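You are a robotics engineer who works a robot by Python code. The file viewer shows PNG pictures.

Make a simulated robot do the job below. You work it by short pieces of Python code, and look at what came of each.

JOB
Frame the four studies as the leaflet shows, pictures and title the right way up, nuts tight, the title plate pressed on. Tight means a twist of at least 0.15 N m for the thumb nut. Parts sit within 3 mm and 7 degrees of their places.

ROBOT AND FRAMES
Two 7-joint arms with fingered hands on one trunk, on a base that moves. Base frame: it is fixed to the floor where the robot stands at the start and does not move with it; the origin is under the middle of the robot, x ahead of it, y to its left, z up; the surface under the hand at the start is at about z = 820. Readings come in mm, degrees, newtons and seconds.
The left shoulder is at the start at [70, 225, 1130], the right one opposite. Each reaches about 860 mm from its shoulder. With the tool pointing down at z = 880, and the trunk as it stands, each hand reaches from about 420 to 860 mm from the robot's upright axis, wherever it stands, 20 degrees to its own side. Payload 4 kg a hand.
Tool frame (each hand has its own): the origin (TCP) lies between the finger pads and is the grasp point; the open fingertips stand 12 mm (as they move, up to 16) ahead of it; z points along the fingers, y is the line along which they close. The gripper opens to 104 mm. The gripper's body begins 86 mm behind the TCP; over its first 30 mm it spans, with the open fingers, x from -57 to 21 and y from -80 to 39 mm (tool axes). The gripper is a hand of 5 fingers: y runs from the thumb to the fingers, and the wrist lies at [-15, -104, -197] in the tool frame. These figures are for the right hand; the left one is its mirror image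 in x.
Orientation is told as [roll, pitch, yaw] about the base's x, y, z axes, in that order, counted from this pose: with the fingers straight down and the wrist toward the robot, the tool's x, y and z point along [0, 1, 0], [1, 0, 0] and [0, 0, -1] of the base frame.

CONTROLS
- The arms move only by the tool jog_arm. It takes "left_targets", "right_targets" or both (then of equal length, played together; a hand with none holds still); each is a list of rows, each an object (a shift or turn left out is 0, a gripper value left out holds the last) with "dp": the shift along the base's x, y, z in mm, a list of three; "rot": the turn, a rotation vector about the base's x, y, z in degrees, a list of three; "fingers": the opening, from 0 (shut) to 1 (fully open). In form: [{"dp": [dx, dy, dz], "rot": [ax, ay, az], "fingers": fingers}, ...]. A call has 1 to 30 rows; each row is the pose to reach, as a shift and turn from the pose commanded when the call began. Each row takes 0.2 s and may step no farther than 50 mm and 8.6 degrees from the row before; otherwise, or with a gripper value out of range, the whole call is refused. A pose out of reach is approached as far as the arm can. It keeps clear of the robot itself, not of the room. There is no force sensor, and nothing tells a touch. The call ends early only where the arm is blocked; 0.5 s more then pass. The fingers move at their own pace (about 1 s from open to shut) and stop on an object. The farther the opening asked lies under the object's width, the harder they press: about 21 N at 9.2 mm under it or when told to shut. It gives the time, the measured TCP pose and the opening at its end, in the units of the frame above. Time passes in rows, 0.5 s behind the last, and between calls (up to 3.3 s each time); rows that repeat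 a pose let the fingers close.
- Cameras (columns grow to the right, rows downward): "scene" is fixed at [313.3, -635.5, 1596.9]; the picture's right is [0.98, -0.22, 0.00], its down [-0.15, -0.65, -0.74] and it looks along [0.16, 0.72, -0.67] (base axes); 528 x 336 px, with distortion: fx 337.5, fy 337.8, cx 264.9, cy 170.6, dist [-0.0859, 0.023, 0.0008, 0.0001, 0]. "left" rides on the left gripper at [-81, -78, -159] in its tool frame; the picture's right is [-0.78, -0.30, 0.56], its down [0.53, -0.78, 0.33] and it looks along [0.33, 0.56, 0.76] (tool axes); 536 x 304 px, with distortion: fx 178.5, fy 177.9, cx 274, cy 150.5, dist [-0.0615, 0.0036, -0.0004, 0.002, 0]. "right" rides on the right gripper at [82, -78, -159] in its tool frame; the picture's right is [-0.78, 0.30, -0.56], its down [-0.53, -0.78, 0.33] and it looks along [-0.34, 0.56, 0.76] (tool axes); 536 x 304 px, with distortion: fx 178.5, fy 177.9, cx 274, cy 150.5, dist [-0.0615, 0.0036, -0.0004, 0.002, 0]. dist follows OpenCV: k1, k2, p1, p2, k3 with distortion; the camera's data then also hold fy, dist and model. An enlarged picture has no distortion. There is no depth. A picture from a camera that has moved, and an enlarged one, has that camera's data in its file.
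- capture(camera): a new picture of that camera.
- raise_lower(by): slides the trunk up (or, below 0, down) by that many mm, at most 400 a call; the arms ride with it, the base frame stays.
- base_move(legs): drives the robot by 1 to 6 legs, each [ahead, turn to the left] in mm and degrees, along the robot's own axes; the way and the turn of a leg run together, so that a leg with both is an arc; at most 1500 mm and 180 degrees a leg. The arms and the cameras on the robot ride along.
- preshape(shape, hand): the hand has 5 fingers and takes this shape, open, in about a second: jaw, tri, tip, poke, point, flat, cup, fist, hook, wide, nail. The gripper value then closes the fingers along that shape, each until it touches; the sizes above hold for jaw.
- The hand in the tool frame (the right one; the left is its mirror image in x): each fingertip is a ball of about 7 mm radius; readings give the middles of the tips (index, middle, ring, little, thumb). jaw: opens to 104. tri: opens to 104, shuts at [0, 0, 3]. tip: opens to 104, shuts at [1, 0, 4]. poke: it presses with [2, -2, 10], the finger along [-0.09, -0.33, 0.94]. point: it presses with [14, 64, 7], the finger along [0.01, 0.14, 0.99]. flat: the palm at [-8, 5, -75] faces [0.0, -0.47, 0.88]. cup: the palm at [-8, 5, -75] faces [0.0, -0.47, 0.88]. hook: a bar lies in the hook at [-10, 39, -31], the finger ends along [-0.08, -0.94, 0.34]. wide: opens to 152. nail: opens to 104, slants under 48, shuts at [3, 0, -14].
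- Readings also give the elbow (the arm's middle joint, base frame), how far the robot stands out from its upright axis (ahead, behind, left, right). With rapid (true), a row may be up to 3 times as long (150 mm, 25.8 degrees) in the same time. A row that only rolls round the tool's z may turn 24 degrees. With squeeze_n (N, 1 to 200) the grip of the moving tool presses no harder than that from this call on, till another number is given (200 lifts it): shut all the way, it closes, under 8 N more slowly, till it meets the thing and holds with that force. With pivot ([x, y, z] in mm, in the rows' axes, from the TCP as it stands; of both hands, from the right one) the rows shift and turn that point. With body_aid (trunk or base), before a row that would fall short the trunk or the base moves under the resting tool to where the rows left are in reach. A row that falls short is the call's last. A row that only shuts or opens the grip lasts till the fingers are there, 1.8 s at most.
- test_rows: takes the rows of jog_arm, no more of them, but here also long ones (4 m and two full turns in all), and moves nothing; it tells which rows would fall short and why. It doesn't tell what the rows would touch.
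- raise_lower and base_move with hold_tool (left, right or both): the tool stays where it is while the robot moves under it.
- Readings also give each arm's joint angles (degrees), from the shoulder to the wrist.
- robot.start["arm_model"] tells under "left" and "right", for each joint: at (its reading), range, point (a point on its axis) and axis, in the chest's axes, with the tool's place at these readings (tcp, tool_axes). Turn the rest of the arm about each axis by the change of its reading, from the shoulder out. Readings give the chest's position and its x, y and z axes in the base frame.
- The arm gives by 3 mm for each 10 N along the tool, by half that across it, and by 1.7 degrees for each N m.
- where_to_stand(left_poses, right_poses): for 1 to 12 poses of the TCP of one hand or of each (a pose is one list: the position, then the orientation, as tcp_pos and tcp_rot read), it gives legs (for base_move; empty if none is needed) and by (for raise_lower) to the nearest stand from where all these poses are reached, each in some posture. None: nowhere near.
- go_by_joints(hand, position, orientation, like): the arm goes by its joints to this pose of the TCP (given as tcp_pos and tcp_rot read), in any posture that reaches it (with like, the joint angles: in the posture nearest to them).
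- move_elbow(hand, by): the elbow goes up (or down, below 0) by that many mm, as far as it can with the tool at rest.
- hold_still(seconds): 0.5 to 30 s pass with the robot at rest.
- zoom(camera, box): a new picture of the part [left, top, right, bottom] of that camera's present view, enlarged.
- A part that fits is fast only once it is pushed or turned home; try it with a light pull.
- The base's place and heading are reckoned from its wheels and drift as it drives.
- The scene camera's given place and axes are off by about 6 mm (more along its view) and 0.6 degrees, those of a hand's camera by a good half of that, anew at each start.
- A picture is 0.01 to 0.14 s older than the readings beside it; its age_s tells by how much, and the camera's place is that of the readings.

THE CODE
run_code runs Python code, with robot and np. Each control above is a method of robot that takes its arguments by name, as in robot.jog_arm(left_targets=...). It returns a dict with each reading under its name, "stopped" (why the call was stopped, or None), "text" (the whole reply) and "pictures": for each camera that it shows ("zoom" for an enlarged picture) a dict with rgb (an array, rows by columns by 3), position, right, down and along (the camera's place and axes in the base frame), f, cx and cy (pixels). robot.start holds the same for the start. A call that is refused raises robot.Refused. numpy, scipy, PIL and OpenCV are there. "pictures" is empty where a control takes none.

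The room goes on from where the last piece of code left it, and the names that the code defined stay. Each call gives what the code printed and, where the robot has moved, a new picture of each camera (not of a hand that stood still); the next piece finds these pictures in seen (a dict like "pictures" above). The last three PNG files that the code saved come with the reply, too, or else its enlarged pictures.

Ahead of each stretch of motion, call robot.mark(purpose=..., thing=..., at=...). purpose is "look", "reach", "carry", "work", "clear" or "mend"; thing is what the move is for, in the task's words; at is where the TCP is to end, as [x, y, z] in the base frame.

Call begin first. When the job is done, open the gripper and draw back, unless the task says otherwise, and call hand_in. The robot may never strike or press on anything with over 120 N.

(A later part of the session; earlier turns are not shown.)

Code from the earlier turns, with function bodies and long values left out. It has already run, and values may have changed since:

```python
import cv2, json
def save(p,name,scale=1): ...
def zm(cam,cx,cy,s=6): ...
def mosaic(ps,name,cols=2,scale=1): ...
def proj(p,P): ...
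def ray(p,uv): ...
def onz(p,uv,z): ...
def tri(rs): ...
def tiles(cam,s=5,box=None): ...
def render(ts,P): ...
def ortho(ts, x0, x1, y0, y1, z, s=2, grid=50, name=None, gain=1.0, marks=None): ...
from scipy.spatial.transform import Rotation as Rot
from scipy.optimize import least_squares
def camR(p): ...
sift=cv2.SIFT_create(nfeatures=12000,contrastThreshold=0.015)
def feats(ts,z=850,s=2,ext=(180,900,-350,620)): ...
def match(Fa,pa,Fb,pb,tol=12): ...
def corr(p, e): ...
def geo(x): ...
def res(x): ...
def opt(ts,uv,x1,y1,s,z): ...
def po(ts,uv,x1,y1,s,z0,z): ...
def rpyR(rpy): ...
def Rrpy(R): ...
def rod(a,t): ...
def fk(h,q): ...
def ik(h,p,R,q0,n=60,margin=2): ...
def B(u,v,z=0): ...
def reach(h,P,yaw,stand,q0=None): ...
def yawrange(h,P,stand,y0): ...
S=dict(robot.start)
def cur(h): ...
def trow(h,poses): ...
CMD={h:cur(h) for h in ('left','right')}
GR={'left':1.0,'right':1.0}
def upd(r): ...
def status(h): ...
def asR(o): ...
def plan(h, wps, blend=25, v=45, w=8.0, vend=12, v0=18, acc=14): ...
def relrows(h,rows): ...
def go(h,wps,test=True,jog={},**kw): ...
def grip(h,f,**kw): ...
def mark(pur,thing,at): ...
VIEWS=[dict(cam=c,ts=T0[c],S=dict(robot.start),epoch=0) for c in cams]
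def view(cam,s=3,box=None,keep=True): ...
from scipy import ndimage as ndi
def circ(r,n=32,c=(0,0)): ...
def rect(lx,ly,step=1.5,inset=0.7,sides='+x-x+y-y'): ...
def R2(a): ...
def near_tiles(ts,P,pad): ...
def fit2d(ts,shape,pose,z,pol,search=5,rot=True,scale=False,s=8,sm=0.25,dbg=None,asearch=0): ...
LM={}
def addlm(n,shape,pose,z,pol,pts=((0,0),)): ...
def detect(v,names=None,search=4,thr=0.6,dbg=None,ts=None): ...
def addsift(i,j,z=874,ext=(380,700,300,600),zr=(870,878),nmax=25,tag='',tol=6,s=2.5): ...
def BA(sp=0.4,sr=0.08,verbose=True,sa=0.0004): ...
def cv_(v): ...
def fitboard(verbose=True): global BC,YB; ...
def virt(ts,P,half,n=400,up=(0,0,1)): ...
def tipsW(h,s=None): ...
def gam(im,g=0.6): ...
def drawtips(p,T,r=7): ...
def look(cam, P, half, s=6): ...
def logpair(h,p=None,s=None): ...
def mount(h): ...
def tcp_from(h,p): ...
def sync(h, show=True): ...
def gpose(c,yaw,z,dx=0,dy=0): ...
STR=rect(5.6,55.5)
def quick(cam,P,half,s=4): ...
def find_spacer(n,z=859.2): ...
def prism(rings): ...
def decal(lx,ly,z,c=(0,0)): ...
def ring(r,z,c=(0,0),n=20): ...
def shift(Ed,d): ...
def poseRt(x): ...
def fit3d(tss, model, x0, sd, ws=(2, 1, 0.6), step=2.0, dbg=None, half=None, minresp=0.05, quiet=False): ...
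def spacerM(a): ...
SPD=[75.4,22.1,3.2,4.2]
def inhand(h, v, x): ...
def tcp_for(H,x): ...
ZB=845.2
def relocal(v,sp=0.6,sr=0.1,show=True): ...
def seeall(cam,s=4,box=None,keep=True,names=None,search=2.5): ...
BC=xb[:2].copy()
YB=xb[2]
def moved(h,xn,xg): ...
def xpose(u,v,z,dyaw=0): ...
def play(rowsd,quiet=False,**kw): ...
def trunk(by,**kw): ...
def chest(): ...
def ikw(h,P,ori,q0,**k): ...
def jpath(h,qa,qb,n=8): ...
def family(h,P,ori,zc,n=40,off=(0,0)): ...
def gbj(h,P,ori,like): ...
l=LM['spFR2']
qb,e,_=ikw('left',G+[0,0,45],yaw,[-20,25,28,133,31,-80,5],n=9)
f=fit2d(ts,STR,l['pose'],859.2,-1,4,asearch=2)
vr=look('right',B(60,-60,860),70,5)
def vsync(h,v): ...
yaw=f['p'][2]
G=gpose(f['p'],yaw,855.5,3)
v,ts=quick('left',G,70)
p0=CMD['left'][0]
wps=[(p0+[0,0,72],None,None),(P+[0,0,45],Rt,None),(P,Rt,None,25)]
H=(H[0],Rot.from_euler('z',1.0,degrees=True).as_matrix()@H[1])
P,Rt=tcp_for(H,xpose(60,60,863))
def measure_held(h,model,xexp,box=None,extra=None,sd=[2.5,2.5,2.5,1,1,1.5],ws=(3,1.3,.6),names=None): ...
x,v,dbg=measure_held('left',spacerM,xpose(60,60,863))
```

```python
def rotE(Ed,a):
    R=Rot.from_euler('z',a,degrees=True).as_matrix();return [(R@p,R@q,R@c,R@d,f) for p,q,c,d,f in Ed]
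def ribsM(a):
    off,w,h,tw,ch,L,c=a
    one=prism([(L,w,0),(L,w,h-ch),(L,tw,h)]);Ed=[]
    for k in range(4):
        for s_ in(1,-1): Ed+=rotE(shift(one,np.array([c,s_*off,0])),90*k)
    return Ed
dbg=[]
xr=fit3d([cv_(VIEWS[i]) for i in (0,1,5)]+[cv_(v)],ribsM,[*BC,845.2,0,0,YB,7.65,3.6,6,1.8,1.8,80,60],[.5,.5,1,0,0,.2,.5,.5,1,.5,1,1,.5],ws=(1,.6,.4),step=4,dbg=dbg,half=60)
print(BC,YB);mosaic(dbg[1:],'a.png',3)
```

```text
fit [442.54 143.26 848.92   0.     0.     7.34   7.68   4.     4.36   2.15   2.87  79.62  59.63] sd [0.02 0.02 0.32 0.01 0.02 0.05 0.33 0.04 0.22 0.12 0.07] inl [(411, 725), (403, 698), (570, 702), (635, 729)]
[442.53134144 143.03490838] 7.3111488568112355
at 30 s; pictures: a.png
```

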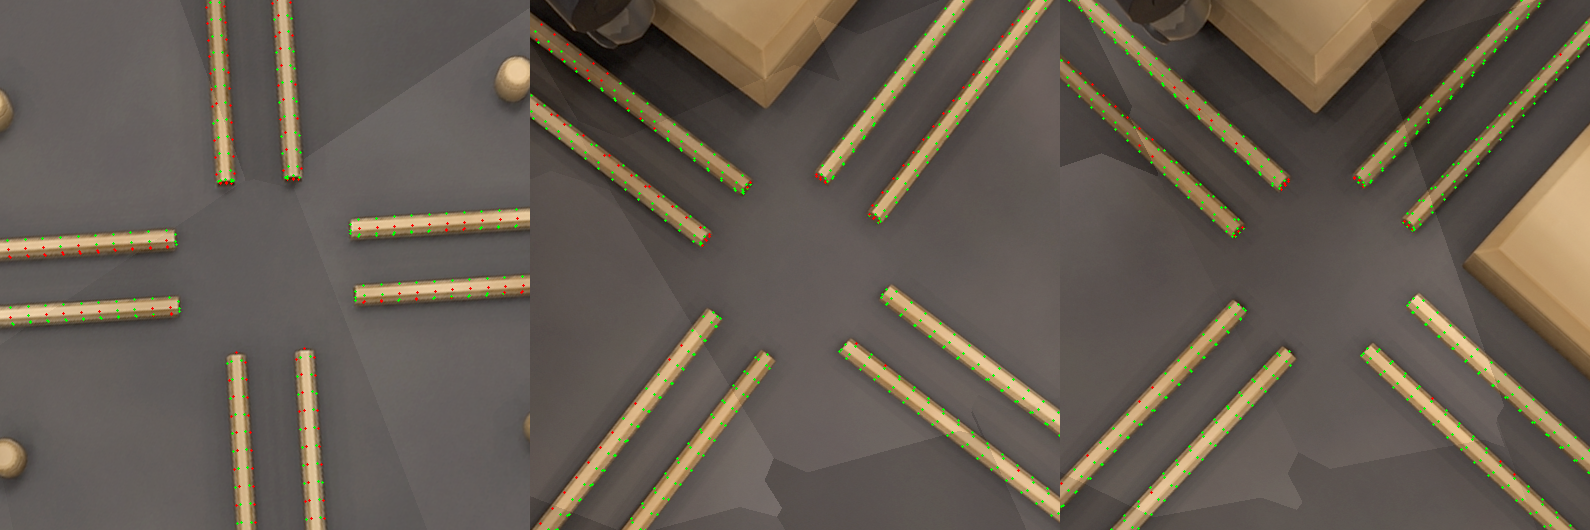

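```python
RIB=xr[6:].copy();ZR=xr[2];ZB=846.2
print({n:round(l['z'],1) for n,l in LM.items()})
def lower(h,x,u,vv,zs,dyaw=0):
    rows=[(*moved(h,x,xpose(u,vv,z,dyaw)),GR[h]) for z in zs];return play({h:rows})
mark('work','spacer block',moved('left',x,xpose(60,60,ZB))[0])
lower('left',x,60,60,[860.5,856,850,ZB-1.5])
x,v,dbg=measure_held('left',spacerM,xpose(60,60,ZB),box=[200,0,536,304]);mosaic(dbg,'a.png',1,0.6)
```

```text
{'dow+1+79': np.float64(858.4), 'dow+1+39': np.float64(858.4), 'dow-1+79': np.float64(858.5), 'dow-1+39': np.float64(858.5), 'dow-1-39': np.float64(858.3), 'dow-1-79': np.float64(858.3), 'studTL': np.float64(887.6), 'studTR': np.float64(887.7), 'studBL': np.float64(887.8), 'studBR': 887.4, 'spFL': np.float64(859.6), 'spNL': np.float64(859.6), 'holeW1a': np.float64(853.9), 'holeW1b': np.float64(854.0), 'holeW2a': np.float64(854.0), 'holeW2b': np.float64(853.8), 'holeG1a': np.float64(871.0), 'holeG1b': np.float64(871.0), 'holeG2a': np.float64(871.0), 'holeG2b': np.float64(871.1)}
left t 31.1 pos [494.8, 208.2, 863.7] rot [-0.8, -0.1, 6.5] w 69.8 | cmd [494.8 206.6 862.7] [-0.8  0.5  6.1] | q [8.0, 16.9, -14.0, 118.8, 4.4, -87.6, 25.8] chest 1227.6 stopped None
relocal left 4 pts e [-0.02  0.34  0.85 -0.09 -0.06  0.05] res med 0.14 max 0.63
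fit [494.68 210.09 846.77   0.01  -0.53   7.26] sd [0.17 0.1  0.26 0.17 0.23 0.09] inl [(245, 414)]
off [ 0.27 -0.1   0.57  0.01 -0.53 -0.05]
at 31 s; pictures: scene, left, a.png
```

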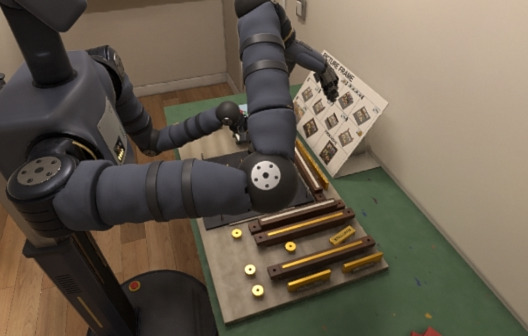

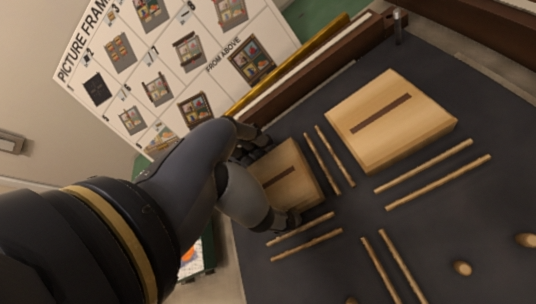

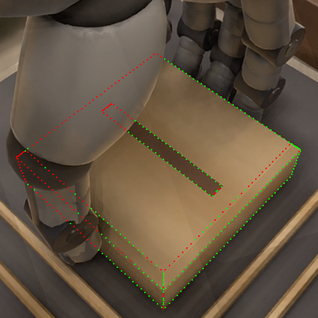

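```python
for n in ('dow+1+39','dow+1+79'): LM.pop(n)
def release(h,f,up=1.5):
    p,R=CMD[h];return play({h:[(p+[0,0,up],R,f),(p+[0,0,up],R,f)]},quiet=True)
def pick_spacer(n,via):
    l=LM[n];yaw=l['pose'][2]-90;G=gpose(l['pose'],yaw,856,3)
    mark('reach','spacer block',G)
    r=go('left',via+[(G+[0,0,60],yaw,0.88),(G+[0,0,30],yaw,0.88,30)],blend=20)
    if r is None or r['bad']: return
    sync('left');f=find_spacer(n,859.6)
    if f is None: return
    yaw=f['p'][2]-90;G=gpose(f['p'],yaw,856,3)
    go('left',[(G,yaw,None,15)])
    if abs(S['left_tcp_pos'][2]-856)>2.5: print('not down');return
    grip('left',0.6);print(S['left_fingertips'])
    v,ts=quick('left',G,70);dbg=[]
    x=fit3d([ts],spacerM,[f['p'][0],f['p'][1]-1,837.5,0,0,yaw+91],[3,3,1,.5,.5,2],ws=(3,1.5,.6),dbg=dbg)
    H,_=inhand('left',v,x);print(H[0].round(2),H[1].round(3));mosaic(dbg,'a.png',1,.6)
    del LM[n]
    return (H[0],Rot.from_euler('z',1.0,degrees=True).as_matrix()@H[1])
mark('clear','spacer block',CMD['left'][0]+[0,0,60])
p0=CMD['left'][0]
play({'left':[(p0+[0,0,1.5],CMD['left'][1],0.79)]},quiet=True)
H=pick_spacer('spFL',[(p0+[0,0,65],None,None)])
```

```text
left t 35.3 pos [337.2, 488.9, 886.6] rot [-0.1, -0.4, -82.4] w 91.9 | cmd [338.6 487.2 886. ] [  0.    0.  -82.7] | q [-17.8, 59.7, 25.0, 90.6, 98.6, -96.1, -90.7] chest 1225.4 stopped None
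sync left [-1.4   1.71  0.57] [-0.36  0.08  0.36] cam-tcp [-0.03  0.06 -0.04]
spFL seen (array([ 0.14, -0.21,  0.01]), np.float64(0.5))
at 35 s; pictures: scene, left, 465_zoom.png, 466_zoom.png
```

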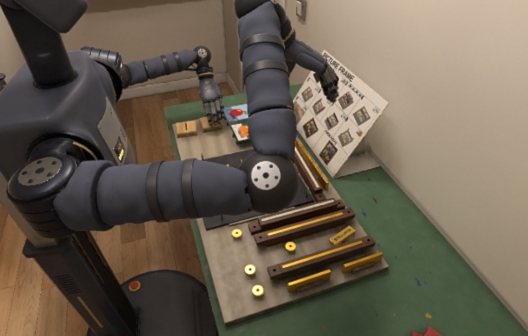

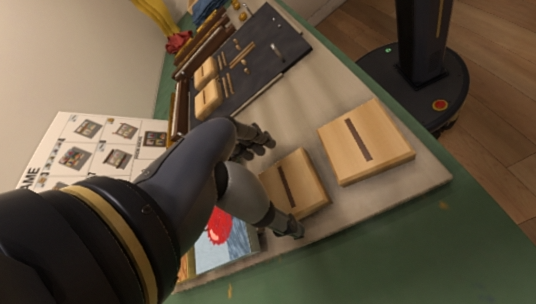

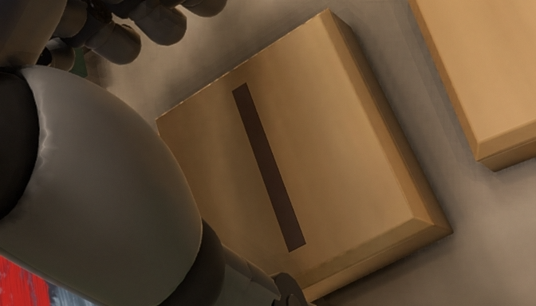

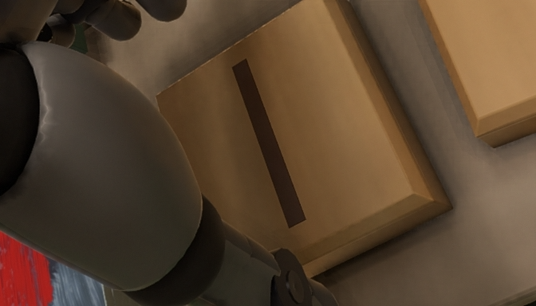

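```python
STR=rect(5.95,55.8)
def spacerM(a):
    w,h,c,ch=a if len(a) else SPD
    return prism([(w,w,0),(w,w,h-ch),(w-2*c,w-2*c,h)])+decal(5.95,55.8,h)
def grasp_spacer(n):
    f=find_spacer(n,859.6)
    if f is None: return
    yaw=f['p'][2]-90;G=gpose(f['p'],yaw,856,3)
    go('left',[(G,yaw,None,15)])
    if abs(S['left_tcp_pos'][2]-856)>2.5: print('not down');return
    grip('left',0.6);print(S['left_fingertips'])
    v,ts=quick('left',G,70);dbg=[]
    x=fit3d([ts],spacerM,[f['p'][0],f['p'][1]-1,837.5,0,0,yaw+91],[3,3,1,.5,.5,2],ws=(3,1.5,.6),dbg=dbg)
    H,_=inhand('left',v,x);print(H[0].round(2),H[1].round(3));mosaic(dbg,'a.png',1,.6)
    del LM[n]
    return (H[0],Rot.from_euler('z',1.0,degrees=True).as_matrix()@H[1])
H=grasp_spacer('spFL')
if H is not None:
    P,Rt=tcp_for(H,xpose(-60,-60,863));print(P,Rrpy(Rt))
    p0=CMD['left'][0];wps=[(p0+[0,0,75],None,None),(P+[0,0,45],Rt,None),(P,Rt,None,25)]
    print(robot.test_rows(left_targets=relrows('left',plan('left',wps+[(P-[0,0,60],Rt,None)],blend=18)))['text'])
```

```text
spFL seen (array([ 0.32, -0.45, -0.01]), np.float64(1.0))
left t 36.4 pos [338.7, 485.7, 855.3] rot [0.4, 0.0, -83.0] w 91.9 | cmd [338.9 486.8 856. ] [  0.    0.  -82.7] | q [-16.2, 57.8, 21.0, 88.4, 96.1, -93.5, -93.9] chest 1225.6 stopped None
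left t 37.7 pos [338.5, 485.7, 855.5] rot [0.4, 0.0, -83.0] w 72.2 | cmd [338.9 486.8 856. ] [  0.    0.  -82.7] | q [-16.3, 57.8, 21.0, 88.4, 96.1, -93.5, -93.9] chest 1225.6 stopped None
[[-6.1, 42.5, 4.4], [10.8, 41.9, 4.7], [26.8, 42.6, -0.3], [42.7, 38.9, -12.0], [-0.6, -42.9, 3.6]]
fit [339.92 487.89 837.07  -0.46   0.46   8.29] sd [0.1  0.11 0.18 0.16 0.18 0.09] inl [(250, 416)]
[ 1.72 -0.04 18.04] [[ 1.    -0.021  0.016]
 [-0.02  -1.    -0.01 ]
 [ 0.016  0.01  -1.   ]]
[388.69114732  75.42275724 881.00525911] [  0.91307491   0.56594417 -82.8627013 ]
every row is in reach
left fingertips at the last pose, as now bent (base frame): [[389.0, 32.0, 816.0], [406.0, 34.0, 816.0], [422.0, 36.0, 820.0], [437.0, 40.0, 833.0], [384.0, 117.0, 817.0]]
at 38 s; pictures: scene, left, a.png
```

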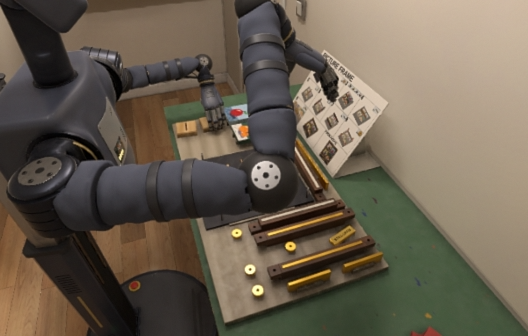

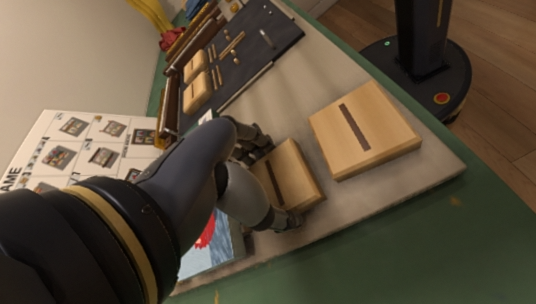

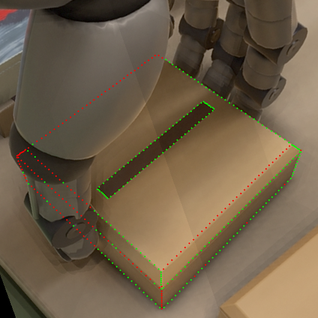

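```python
STATIC={'ribs':shift(ribsM(RIB),np.array([0,0,ZR]))}
STATIC['studs']=sum([ring(2.1,887.7,(133*a*0.998,133*b*0.998),16) for a in(1,-1) for b in(1,-1)],[])
def reloc_edges(ts,keys=None,ws=(2,.8,.45),dbg=None,sd=[1,1,1,.12,.12,.12]):
    Ed=shift(sum([STATIC[k] for k in (keys or STATIC)],[]),np.array([0,0,-860.]));x0=np.array([*BC,860,0,0,YB])
    x=fit3d([ts],lambda a:Ed,x0,sd,ws=ws,step=3,quiet=True,dbg=dbg);print('board seen off by',(x-x0).round(2))
    Rn,tn=poseRt(x);Rg,tg=poseRt(x0);D=Rg@Rn.T;out=[]
    for p in ts:
        q=dict(p);q['position']=D@(p['position']-tn)+tg
        for k in('right','down','along'): q[k]=D@p[k]
        out.append(q)
    return out
def measure_held(h,model,xexp,box=None,extra=None,sd=[2.5,2.5,2.5,1,1,1.5],ws=(3,1.3,.6),keys=None,s=4):
    v=view(h,s,box,keep=False);dbg=[];ts=reloc_edges(cv_(v),keys)
    x=fit3d([ts]+(extra or []),model,xexp,sd,ws=ws,dbg=dbg);print('off',(x[:6]-xexp[:6]).round(2));return x,ts,dbg
mark('carry','spacer block',P-[0,0,18])
go('left',wps,blend=18)
x,ts,dbg=measure_held('left',spacerM,xpose(-60,-60,863),box=[150,0,536,304])
mosaic(dbg,'a.png',1,.6)
```

```text
left t 41.0 pos [389.4, 74.7, 880.8] rot [1.1, 0.6, -82.9] w 71.5 | cmd [388.7  75.4 881. ] [  0.9   0.6 -82.9] | q [20.9, 31.0, -35.2, 120.1, 59.9, -83.0, -31.5] chest 1227.0 stopped None
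board seen off by [-0.35  0.15 -0.35 -0.01 -0.06 -0.01]
fit [392.23  74.95 862.23   0.17  -0.05   7.59] sd [0.1  0.11 0.18 0.17 0.18 0.08] inl [(269, 416)]
off [ 1.58 -0.93 -0.77  0.17 -0.05  0.28]
at 41 s; pictures: scene, left, a.png
```

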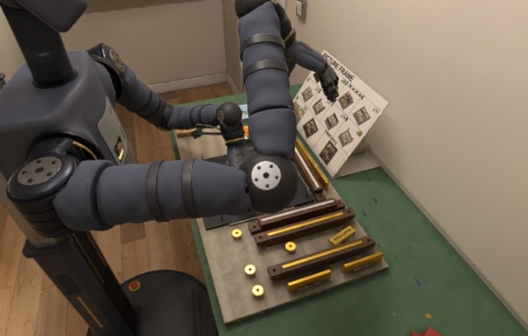

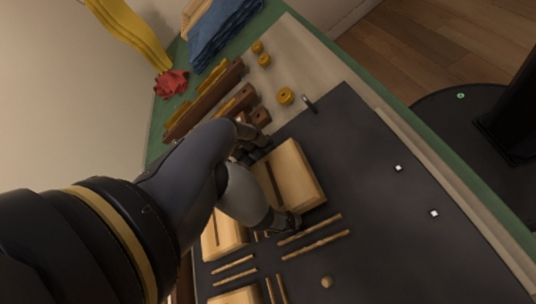

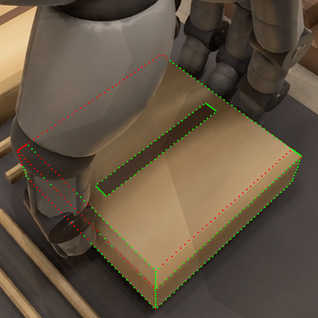

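```python
PINV=[ts]
mark('work','spacer block',moved('left',x,xpose(-60,-60,ZB))[0])
lower('left',x,-60,-60,[860.5,856,850,ZB-1.8])
x,ts,dbg=measure_held('left',spacerM,xpose(-60,-60,ZB),box=[150,0,536,304])
for n in ('dow-1-39','dow-1-79'): LM.pop(n)
H=None
if abs(x[2]-ZB)<1.2:
    p0=CMD['left'][0];mark('clear','spacer block',p0+[0,0,60])
    play({'left':[(p0+[0,0,1.5],CMD['left'][1],0.79)]},quiet=True)
    l=LM['spNL'];yaw=l['pose'][2]-90;G=gpose(l['pose'],yaw,856,3)
    mark('reach','spacer block',G)
    r=go('left',[(p0+[0,0,68],None,None),(G+[0,0,62],yaw,0.88),(G+[0,0,30],yaw,0.88,30)],blend=18)
    if r is not None and not r['bad']:
        sync('left');H=grasp_spacer('spNL')
if H is not None:
    P,Rt=tcp_for(H,xpose(-60,60,863));print(P,Rrpy(Rt))
    p0=CMD['left'][0];wps=[(p0+[0,0,72],None,None),(P+[0,0,47],Rt,None),(P,Rt,None,25)]
    print(robot.test_rows(left_targets=relrows('left',plan('left',wps+[(P-[0,0,60],Rt,None)],blend=18)))['text'])
```

```text
left t 42.3 pos [389.7, 74.1, 863.7] rot [1.1, 0.4, -83.3] w 71.3 | cmd [387.1  76.4 863.2] [  0.9   0.4 -83.1] | q [19.4, 31.4, -35.7, 118.7, 59.4, -80.7, -33.8] chest 1227.1 stopped None
board seen off by [ 0.6   0.18 -0.6   0.02  0.01 -0.  ]
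fit [391.44  76.1  847.51  -0.35  -0.17   7.14] sd [0.1  0.11 0.18 0.18 0.18 0.08] inl [(275, 416)]
off [ 0.79  0.22  1.31 -0.35 -0.17 -0.17]
at 42 s; pictures: scene, left, 522_zoom.png, 523_zoom.png, 524_zoom.png
```

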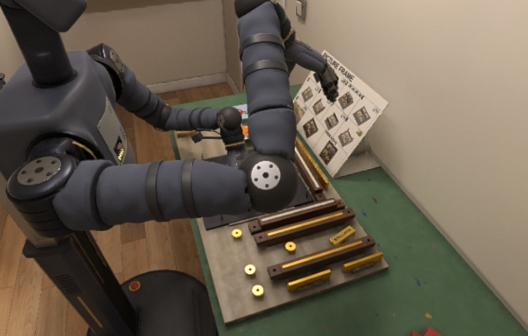

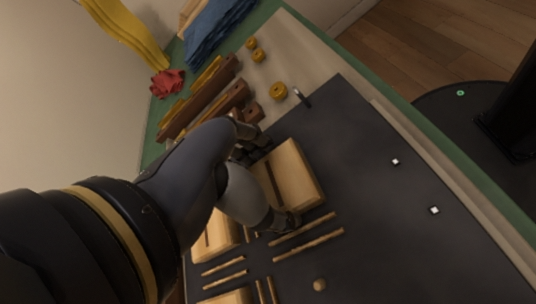

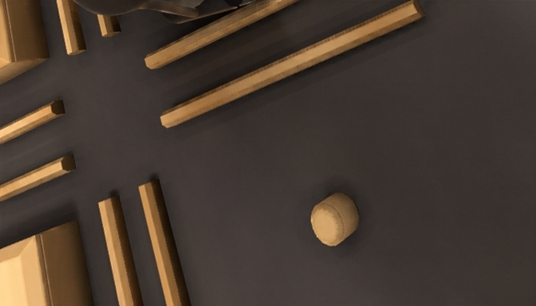

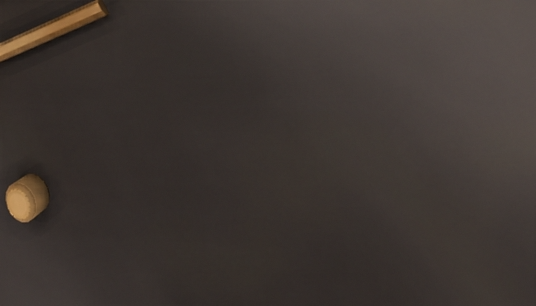

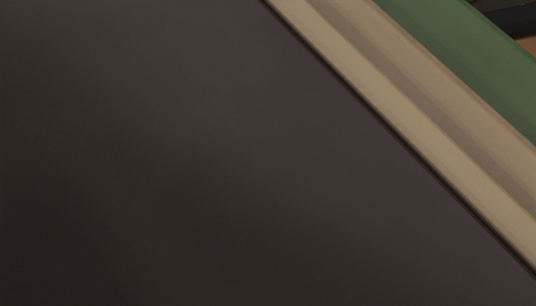

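```python
for uv in [(60,-60),(60,60)]:
    xx=fit3d([ts],spacerM,xpose(*uv,ZB),[1,1,2,.05,.05,1],ws=(2,1,.6),quiet=True);print(uv,(xx-xpose(*uv,ZB)).round(2))
p0=CMD['left'][0];mark('clear','spacer block',p0+[0,0,60])
play({'left':[(p0+[0,0,1.5],CMD['left'][1],0.79)]},quiet=True)
l=LM['spNL'];yaw=l['pose'][2]-90;G=gpose(l['pose'],yaw,856,3)
mark('reach','spacer block',G);H=None
r=go('left',[(p0+[0,0,68],None,None),(G+[0,0,62],yaw,0.88),(G+[0,0,30],yaw,0.88,30)],blend=18)
if r is not None and not r['bad']:
    sync('left');H=grasp_spacer('spNL')
tr=reloc_edges(cv_(view('right',5,[0,120,220,304],keep=False)))
for uv in [(60,-60),(60,60),(-60,-60)]:
    xx=fit3d([tr],spacerM,xpose(*uv,ZB),[1,1,2,.05,.05,1],ws=(2,1,.6),quiet=True);print(uv,(xx-xpose(*uv,ZB)).round(2))
if H is not None:
    P,Rt=tcp_for(H,xpose(-60,60,863));print(P,Rrpy(Rt))
    p0=CMD['left'][0];wps=[(p0+[0,0,72],None,None),(P+[0,0,47],Rt,None),(P,Rt,None,25)]
    print(robot.test_rows(left_targets=relrows('left',plan('left',wps+[(P-[0,0,60],Rt,None)],blend=18)))['text'])
```

```text
(60, -60) [-0.16 -0.41  1.82 -0.   -0.02  0.23]
(60, 60) [ 0.31 -0.84 -0.03  0.   -0.   -0.04]
left t 46.2 pos [242.6, 467.3, 887.0] rot [0.1, -0.1, -88.6] w 89.3 | cmd [243.2 469.4 886. ] [  0.    0.  -88.6] | q [-43.3, 53.3, 44.0, 105.7, 100.6, -96.9, -96.3] chest 1227.2 stopped None
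sync left [-1.06 -1.18  0.86] [-0.07 -0.17 -0.02] cam-tcp [-0.6   1.28 -0.21]
spNL seen (array([-1.24,  1.03, -0.22]), np.float64(1.0))
left t 47.2 pos [245.3, 469.8, 853.8] rot [0.1, -0.1, -89.0] w 89.4 | cmd [242.  470.4 856. ] [  0.    0.  -88.9] | q [-41.1, 53.1, 38.3, 101.9, 98.3, -94.1, -100.2] chest 1227.2 stopped None
left t 48.5 pos [245.1, 469.7, 853.9] rot [0.2, -0.1, -89.0] w 68.8 | cmd [242.  470.4 856. ] [  0.    0.  -88.9] | q [-41.2, 53.1, 38.3, 102.0, 98.2, -94.1, -100.2] chest 1227.2 stopped None
[[-6.2, 42.2, 4.3], [10.8, 43.1, 4.3], [28.4, 42.0, 0.2], [41.4, 39.2, -12.2], [-1.1, -42.0, 2.5]]
fit [246.62 469.4  837.7   -0.44   0.29   1.72] sd [0.11 0.12 0.18 0.16 0.2  0.08] inl [(243, 416)]
[ 1.02  0.57 17.36] [[ 1.    -0.015  0.006]
 [-0.015 -1.    -0.008]
 [ 0.006  0.008 -1.   ]]
board seen off by [-0.72  0.1   0.58 -0.01 -0.    0.07]
(60, -60) [-0.77 -0.48  2.03  0.   -0.    0.2 ]
(60, 60) [ 0.25 -1.11  2.14  0.   -0.   -0.03]
(-60, -60) [ 0.09 -0.13  1.88  0.    0.   -0.13]
[374.20840486 195.19520352 880.35393626] [  0.37272213   0.43738725 -82.55347194]
every row is in reach
left fingertips at the last pose, as now bent (base frame): [[376.0, 152.0, 814.0], [393.0, 154.0, 814.0], [409.0, 157.0, 819.0], [423.0, 161.0, 831.0], [370.0, 236.0, 816.0]]
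at 49 s; pictures: scene, left, a.png
```

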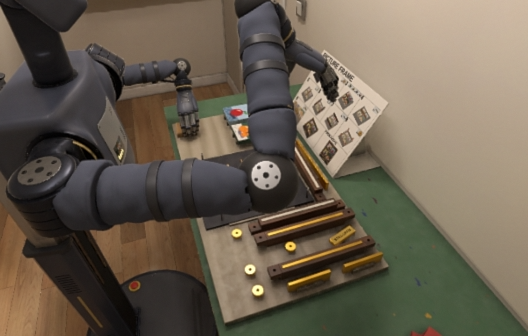

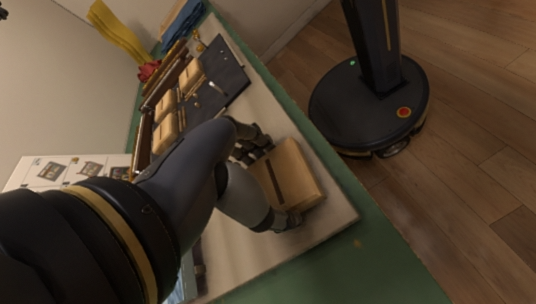

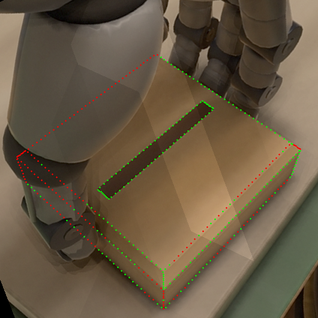

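```python
for uv,o in [((60,-60),(-.5,-.45)),((60,60),(.3,-.9)),((-60,-60),(.1,-.1))]: pass
mark('carry','spacer block',P-[0,0,18])
go('left',wps,blend=18)
x,ts,dbg=measure_held('left',spacerM,xpose(-60,60,863),box=[150,0,536,304]);PINV.append(ts)
off=x-xpose(-60,60,863)
if abs(off[:3]).max()<3.5:
    mark('work','spacer block',moved('left',x,xpose(-60,60,ZB))[0])
    lower('left',x,-60,60,[860.5,856,850,ZB-1.8])
    x,ts,dbg=measure_held('left',spacerM,xpose(-60,60,ZB),box=[150,0,536,304])
mosaic(dbg,'a.png',1,.6)
```

```text
left t 51.4 pos [375.4, 195.0, 879.7] rot [0.3, 0.7, -82.9] w 69.6 | cmd [374.2 195.2 880.4] [  0.4   0.4 -82.6] | q [12.6, 53.4, -25.5, 121.6, 78.8, -73.5, -43.7] chest 1226.9 stopped None
board seen off by [-0.76  0.54  0.23 -0.   -0.08  0.04]
fit [376.54 195.3  862.85   0.44  -0.05   7.26] sd [0.09 0.12 0.19 0.18 0.18 0.08] inl [(261, 416)]
off [ 1.15  0.39 -0.15  0.44 -0.05 -0.06]
left t 52.7 pos [374.9, 194.2, 862.7] rot [0.4, 0.2, -82.7] w 69.5 | cmd [373.1 194.9 861.9] [  0.3  -0.  -82.5] | q [10.9, 52.7, -26.1, 119.7, 78.1, -71.4, -46.1] chest 1226.9 stopped None
board seen off by [ 0.37 -0.05 -0.89  0.06 -0.09 -0.05]
fit [375.64 196.53 846.86  -0.45  -0.16   7.36] sd [0.1  0.13 0.2  0.19 0.18 0.08] inl [(278, 416)]
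off [ 0.25  1.61  0.66 -0.45 -0.16  0.05]
at 53 s; pictures: scene, left, a.png
```

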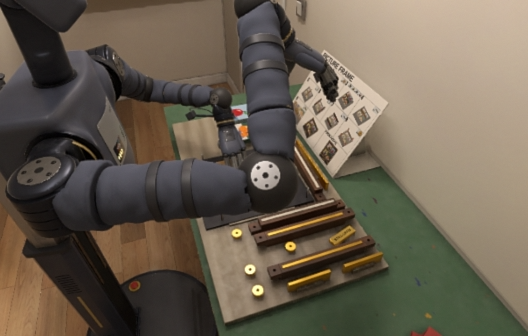

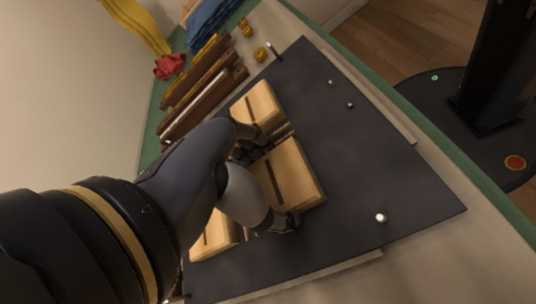

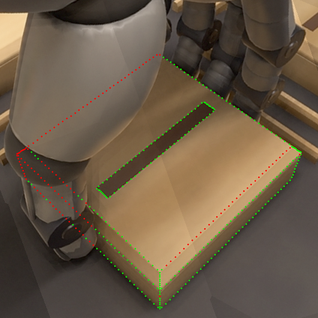

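```python
def studyM(a):
    w,h=a if len(a) else STD
    return prism([(w,w,-h),(w,w,0)])
ST={}
dbg=[]
ST0=dict(oranges=(473,377),apple=(457,506),jug=(575,521),bear=(592,393))
for n,c in ST0.items():
    d=[];xx=fit3d([cv_(VIEWS[i]) for i in (0,1,2,3,7)],studyM,[*c,872.4,0,0,7.3,100,20],[3,3,1,0,0,1,1,3],ws=(3,1.5,.7),dbg=d);ST[n]=xx
    dbg+=[d[0],d[4]]
mosaic(dbg,'a.png',4,.7)
```

```text
fit [470.34 377.91 872.56   0.     0.     7.25 101.26  18.72] sd [0.07 0.06 0.09 0.06 0.08 0.16] inl [(239, 250), (124, 270), (178, 330), (164, 270), (250, 270)]
fit [455.43 505.92 871.95   0.     0.     7.36  99.14  19.14] sd [0.09 0.11 0.16 0.09 0.15 0.23] inl [(259, 320), (0, 270), (114, 330), (94, 270), (86, 330)]
fit [574.94 522.43 871.69   0.     0.     7.39 101.74  18.02] sd [0.12 0.1  0.14 0.09 0.12 0.22] inl [(320, 330), (79, 330), (43, 330), (88, 270), (217, 330)]
fit [590.95 393.43 872.29   0.     0.     7.37 101.48  17.77] sd [0.08 0.06 0.1  0.08 0.08 0.17] inl [(261, 270), (288, 330), (98, 330), (182, 270), (203, 270)]
at 53 s; pictures: a.png
```

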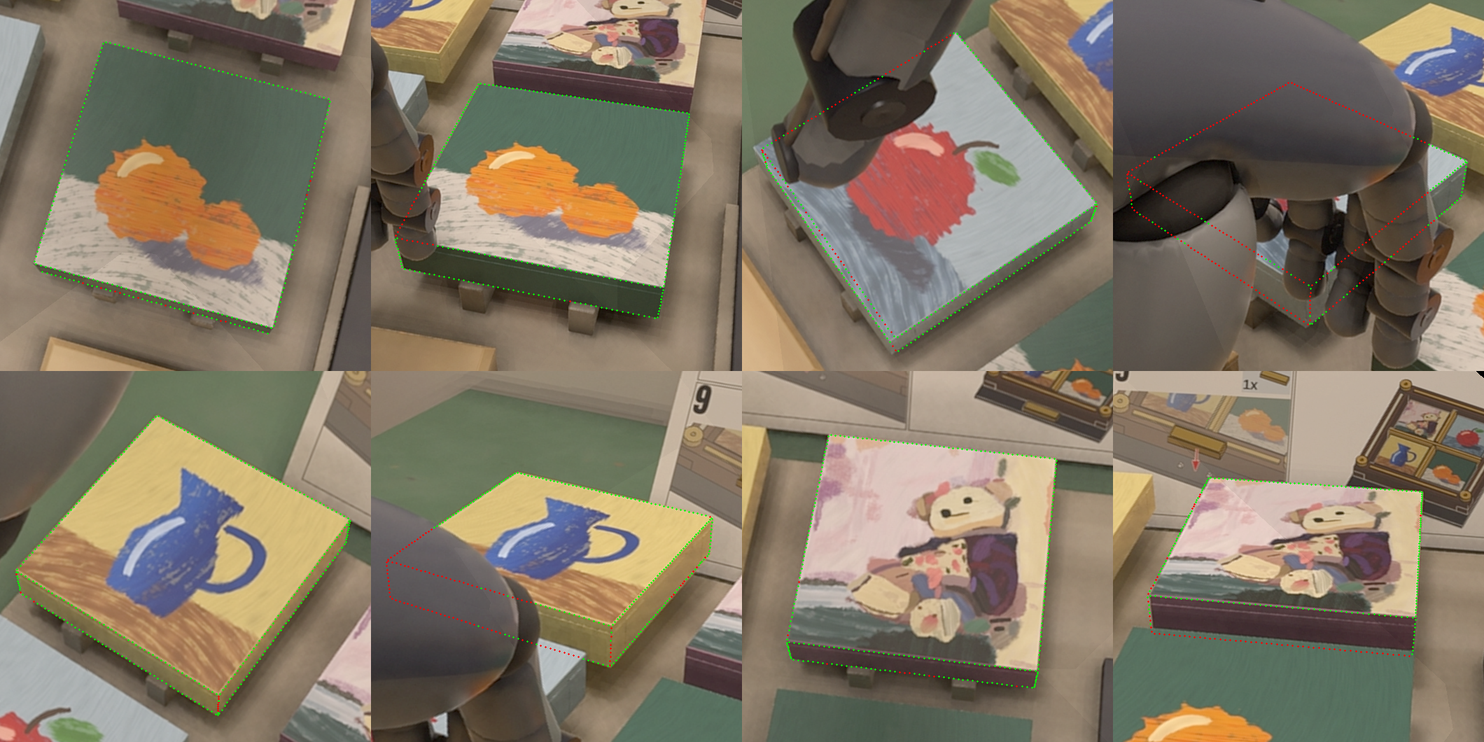

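```python
STD=[101.6,18.0];ST['apple'][:2]=[454.6,506.5]
for n in ('dow-1+39','dow-1+79'): LM.pop(n)
p0=CMD['left'][0];mark('clear','spacer block',p0+[0,0,60])
Rl=CMD['left'][1]
play({'left':[(p0+[0,0,1.5],Rl,0.79)]},quiet=True)
go('left',[(p0+[5,15,62],None,None)],vend=20)
def preshape(h,shape):
    r=robot.preshape(shape=shape,hand=h);upd(r);GR[h]=1.0;print(shape,S[h+'_grip_width'],S[h+'_fingertips'])
xs=ST['oranges'];yaw=xs[5]-90;G=gpose(xs,yaw,867,3)
mark('reach','oranges study',G)
preshape('left','wide')
go('left',[(G+[0,0,55],yaw,0.74),(G+[0,0,30],yaw,0.74,25)],blend=12)
print(S['left_fingertips']);sync('left')
v,ts=quick('left',xs[:3],85);dbg=[]
x=fit3d([ts],studyM,xs[:6],[2,2,.7,.1,.1,1],dbg=dbg);print((x-xs[:6]).round(2))
mosaic(dbg+[drawtips(virt(ts,G+[0,0,20],90,530),tipsW('left'))],'a.png',2)
```

```text
left t 54.5 pos [381.1, 207.5, 922.6] rot [0.1, 0.2, -82.9] w 81.4 | cmd [378.1 209.9 923.9] [  0.3  -0.  -82.5] | q [16.1, 56.6, -22.0, 123.2, 85.3, -76.9, -42.0] chest 1228.6 stopped None
wide 148.3 [[-5.9, 79.9, -13.7], [10.9, 79.7, -10.3], [28.4, 82.2, -16.0], [44.9, 71.8, -33.0], [-0.7, -82.7, -13.2]]
left t 57.3 pos [470.1, 376.2, 894.9] rot [0.0, 0.0, -82.9] w 119.6 | cmd [467.4 377.5 897. ] [  0.    0.  -82.8] | q [24.2, 57.6, -18.9, 86.0, 95.8, -86.6, -75.5] chest 1228.7 stopped None
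[[-7.0, 62.3, -0.1], [10.5, 63.6, 1.9], [26.6, 63.5, -2.4], [43.5, 60.8, -22.1], [0.1, -65.4, -1.6]]
sync left [ 2.58 -0.61 -3.03] [ 0.05  0.   -0.09] cam-tcp [-0.22  1.03 -1.33]
fit [470.91 378.75 874.47   0.05   0.11   7.01] sd [0.06 0.07 0.17 0.09 0.09 0.07] inl [(212, 324)]
[ 0.57  0.84  1.91  0.05  0.11 -0.24]
at 57 s; pictures: scene, left, a.png
```

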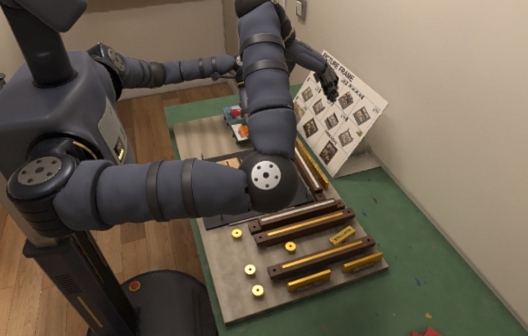

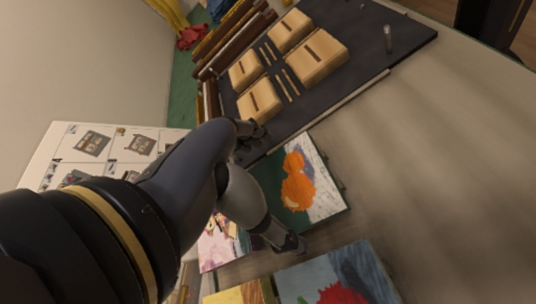

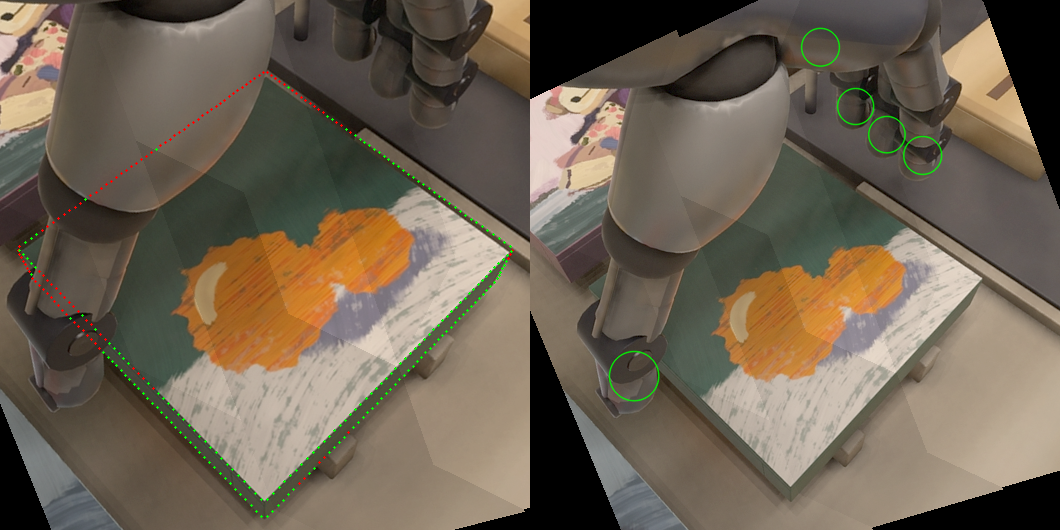

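```python
def grasp_study(xs,yaw,fo=0.72,fc=0.55,dy=0,zt=None):
    zt=xs[2] if zt is None else zt
    G=gpose(xs,yaw,zt-5.5,3,dy)
    go('left',[(G,yaw,fo,14)])
    if abs(S['left_tcp_pos'][2]-G[2])>3.2: print('not down');return
    grip('left',fc);print(S['left_fingertips'])
    v,ts=quick('left',G,85);dbg=[]
    x=fit3d([ts],studyM,[xs[0],xs[1],872.4,0,0,xs[5]],[3,3,1.5,.7,.7,2],ws=(3.5,1.5,.6),dbg=dbg)
    H,_=inhand('left',v,x);print(H[0].round(2),H[1].round(3));mosaic(dbg,'a.png',1)
    return H
H=grasp_study(x,x[5]-90,zt=873.5)
```

```text
left t 58.1 pos [468.3, 379.0, 868.2] rot [-0.1, 0.0, -82.9] w 109.1 | cmd [467.9 378.4 868. ] [  0.   0. -83.] | q [22.4, 56.5, -19.3, 84.0, 94.8, -84.7, -78.3] chest 1228.7 stopped None
left t 59.2 pos [468.1, 378.3, 869.9] rot [0.1, 0.2, -82.7] w 90.4 | cmd [467.9 378.4 868. ] [  0.   0. -83.] | q [22.4, 56.5, -19.3, 84.1, 94.7, -84.7, -78.1] chest 1228.7 stopped None
[[-6.3, 52.8, 2.7], [11.0, 54.4, 4.8], [27.7, 53.6, 0.4], [42.9, 47.8, -15.4], [-0.6, -58.4, 0.4]]
fit [471.48 378.28 870.2    1.34  -0.05   7.31] sd [0.07 0.07 0.16 0.2  0.18 0.07] inl [(160, 324)]
[ 3.53  2.27 -1.06] [[ 1.    -0.003  0.002]
 [-0.003 -1.     0.021]
 [ 0.002 -0.021 -1.   ]]
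at 59 s; pictures: scene, left, a.png
```

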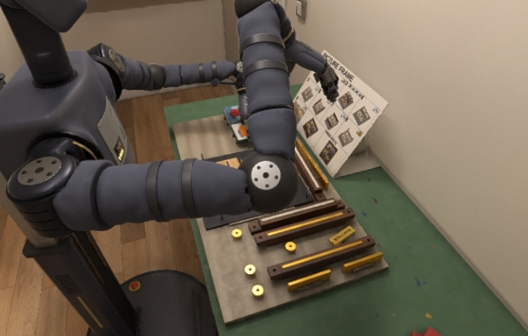

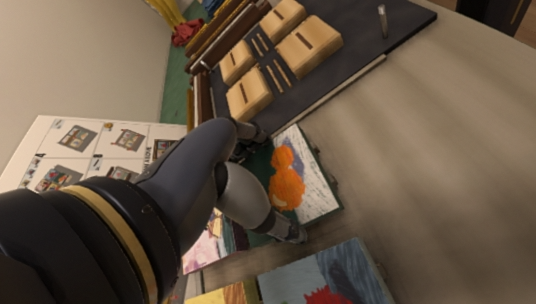

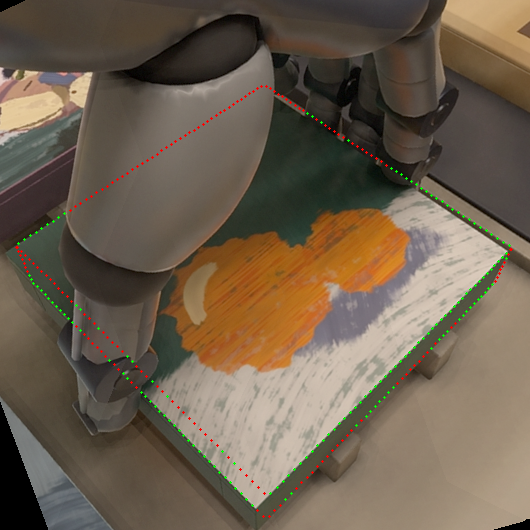

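```python
def planeimg(ts,x,half=56,s=6):
    R,t=poseRt(x);g=np.arange(-half,half,1/s);U,V=np.meshgrid(-g,-g,indexing='ij')
    P=np.stack([U,V,0*U],-1)@R.T+t;return render(ts,P),P,np.stack([U,V],-1)
def sfe(im,mask=None):
    g=cv2.createCLAHE(2.0,(4,4)).apply(cv2.cvtColor(im,cv2.COLOR_RGB2GRAY));return sift.detectAndCompute(g,mask)
def bil(A,pt): return np.stack([ndi.map_coordinates(A[...,k],[pt[:,1],pt[:,0]],order=1) for k in range(A.shape[2])],-1)
REF={}
for n in ST:
    im,P,UV=planeimg(cv_(VIEWS[0]),ST[n]);m=(abs(UV).max(-1)<48).astype(np.uint8);k,d=sfe(im,m)
    REF[n]=(bil(UV,np.array([q.pt for q in k])),d,im)
def study_pose(tss,n,x0,sd=[5,5,5,3,3,3]):
    x=np.array(x0[:6],float)
    for it in range(2):
        ob=[]
        for ts in tss:
            im,P,UV=planeimg(ts,x,62);k,d=sfe(im);pt=np.array([q.pt for q in k])
            ms=[a for a,b in cv2.BFMatcher().knnMatch(d,REF[n][1],k=2) if a.distance<0.8*b.distance]
            if len(ms)<6: continue
            A=pt[[a.queryIdx for a in ms]];Bq=REF[n][0][[a.trainIdx for a in ms]]
            Hh,inl=cv2.findHomography(bil(UV,A),Bq,cv2.RANSAC,0.4)
            if Hh is None: continue
            inl=inl[:,0]>0;o=ts[0]['position'];D=bil(P,A[inl])-o;ob.append((o,D/np.linalg.norm(D,axis=1)[:,None],np.c_[Bq[inl],np.zeros(inl.sum())]))
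        def res(x):
            R,t=poseRt(x);return np.r_[np.concatenate([np.cross(Q@R.T+t-o,D).ravel()/0.3 for o,D,Q in ob]),(x-x0[:6])/sd]
        r=least_squares(res,x,loss='soft_l1');x=r.x
    print('sift',x.round(2),[len(o[2]) for o in ob],'sd',np.sqrt(np.diag(np.linalg.inv(r.jac.T@r.jac))).round(2));return x
v,ts=quick('left',CMD['left'][0],85);dbg=[]
x=study_pose([ts],'oranges',ST['oranges']);x=fit3d([ts],studyM,x,[1,1,1,.5,.5,.5],ws=(1,.5),dbg=dbg)
H,_=inhand('left',v,x);print(H[0].round(2),H[1].round(3));mosaic(dbg,'a.png',1)
```

```text
sift [470.35 381.97 872.03  -0.13   0.27   6.98] [364] sd [0.06 0.08 0.15 0.12 0.15 0.05]
fit [470.55 382.17 871.85   0.25   0.45   7.07] sd [0.05 0.05 0.13 0.12 0.12 0.05] inl [(247, 324)]
[ 3.1 -1.7 -2.7] [[ 1.     0.001  0.011]
 [ 0.001 -1.     0.002]
 [ 0.011 -0.002 -1.   ]]
at 59 s; pictures: a.png
```

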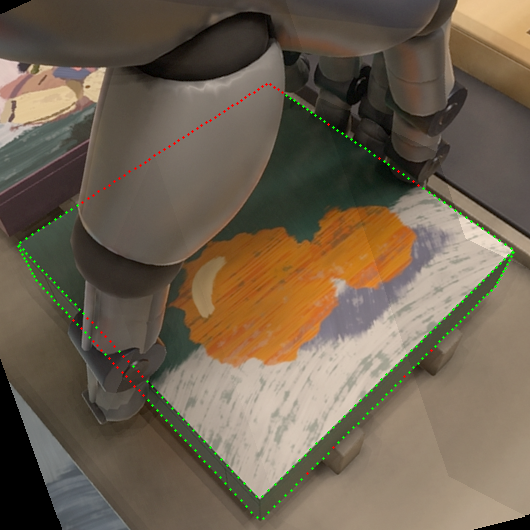

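```python
def held_pose(h,H):
    p,R=CMD[h];return np.r_[p+R@H[0],Rot.from_matrix(R@H[1]).as_euler('xyz',degrees=True)]
def study_inhand(n,H):
    v,ts=quick('left',CMD['left'][0],85);dbg=[]
    x=study_pose([ts],n,held_pose('left',H));x=fit3d([ts],studyM,x,[1,1,1,.5,.5,.5],ws=(1,.5),dbg=dbg)
    H2,T_=inhand('left',v,x);print('in hand',H2[0].round(2),'turned',np.degrees(Rot.from_matrix(H2[1]@H[1].T).as_rotvec()).round(2));return H2,dbg
SPP={(60,-60):(-.5,-.45),(60,60):(.3,-.9),(-60,-60):(.1,-.1),(-60,60):(0,0)}
ZS=ZB+22.1
STATIC['spTR']=shift(spacerM([]),np.array([60-.55,-60-.4,ZB+.3]));STATIC['spTL']=shift(spacerM([]),np.array([60+.2,60-.9,ZB+.3]));STATIC['spBL']=shift(spacerM([]),np.array([-60,60,ZB+.3]))
p0=CMD['left'][0];tg=xpose(-60,-60,ZS+18+4)
mark('carry','oranges study',tcp_for(H,xpose(-60,-60,872))[0])
go('left',[(p0+[0,0,32],None,None,14)],v0=8)
H2,dbg=study_inhand('oranges',H)
if np.linalg.norm(H2[0]-H[0])<3:
    H=H2;P,Rt=tcp_for(H,tg);print(P,Rrpy(Rt))
    go('left',[(P+[0,30,16],Rt,None),(P,Rt,None,20)],blend=12)
    v=view('left',4,[130,0,536,304],keep=False);ts=reloc_edges(cv_(v));dbg=[]
    x=study_pose([ts],'oranges',tg);x=fit3d([ts],studyM,x,[1,1,1,.5,.5,.5],ws=(1,.5),dbg=dbg);print('off',(x-tg).round(2))
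mosaic(dbg,'a.png',1)
```

```text
left t 60.2 pos [468.1, 378.4, 899.8] rot [0.1, 0.0, -82.8] w 90.4 | cmd [467.9 378.4 900. ] [  0.   0. -83.] | q [24.0, 58.3, -18.2, 86.7, 96.3, -87.0, -75.1] chest 1228.6 stopped None
sift [471.76 380.87 902.55  -0.51   0.61   7.15] [385] sd [0.06 0.08 0.14 0.11 0.14 0.04]
fit [472.   380.96 902.12  -0.23   0.93   7.22] sd [0.05 0.05 0.13 0.12 0.13 0.05] inl [(240, 324)]
in hand [ 3.07 -1.42 -2.3 ] turned [-0.44 -0.43 -0.1 ]
[387.82811515  74.10978747 887.93472684] [  1.05325856   0.32786986 -82.69981818]
left t 62.7 pos [387.3, 72.5, 888.3] rot [1.0, 0.4, -82.8] w 90.3 | cmd [387.8  74.1 887.9] [  1.1   0.3 -82.7] | q [24.6, 34.9, -39.6, 121.3, 62.6, -79.3, -27.9] chest 1228.8 stopped None
board seen off by [ 0.17  1.14 -0.28  0.14 -0.02 -0.  ]
sift [389.18  74.9  891.    -0.46   0.38   6.67] [425] sd [0.06 0.08 0.14 0.11 0.14 0.04]
fit [389.19  75.09 891.34  -0.32   1.05   6.74] sd [0.06 0.06 0.15 0.13 0.14 0.06] inl [(237, 324)]
off [-1.47 -0.8   1.04 -0.32  1.05 -0.57]
at 63 s; pictures: scene, left, a.png
```

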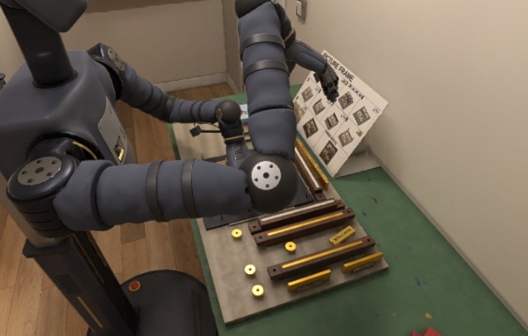

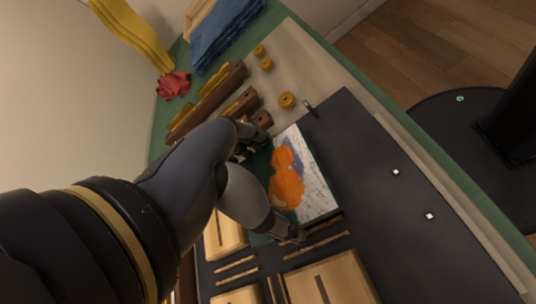

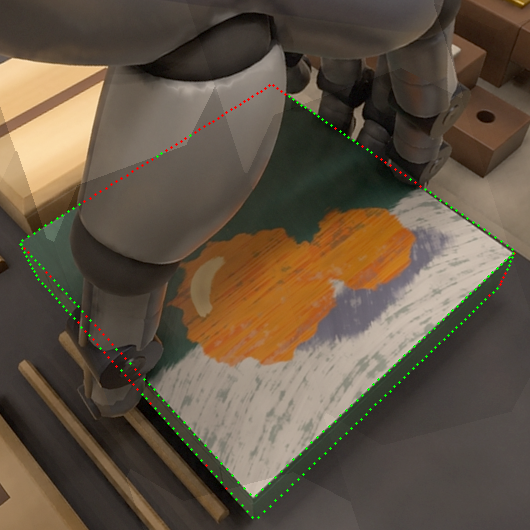

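```python
def study_meas(n,tg,box=[130,0,536,304],h='left'):
    v=view(h,4,box,keep=False);ts=reloc_edges(cv_(v));dbg=[]
    x=study_pose([ts],n,tg);x2=fit3d([ts],studyM,x,[1,1,1,.5,.5,.5],ws=(1,.5),dbg=dbg,quiet=True);x=(x+x2)/2;print('off',(x-tg).round(2));mosaic(dbg,'a.png',1,.7);return x
x[3:5]=[-0.4,0.7]
mark('work','oranges study',moved('left',x,xpose(-60,-60,872))[0])
lower('left',x,-60,-60,[887,882,876,871])
x=study_meas('oranges',xpose(-60,-60,872));print(S['chest axes'])
```

```text
left t 63.8 pos [388.2, 74.3, 869.7] rot [1.5, 0.5, -82.3] w 90.3 | cmd [389.3  74.9 867.6] [  1.8   0.7 -82.1] | q [23.0, 35.1, -40.5, 119.8, 60.6, -76.9, -29.5] chest 1228.8 stopped None
board seen off by [ 0.78  0.37 -1.05  0.15 -0.1   0.01]
sift [390.42  75.72 873.54  -0.04   0.34   7.69] [405] sd [0.06 0.07 0.14 0.11 0.14 0.04]
off [-0.13 -0.13  1.44  0.17  0.39  0.4 ]
[[1.0, 0.0, -0.0002], [0.0, 1.0, -0.0001], [0.0002, 0.0001, 1.0]]
at 64 s; pictures: scene, left, a.png
```

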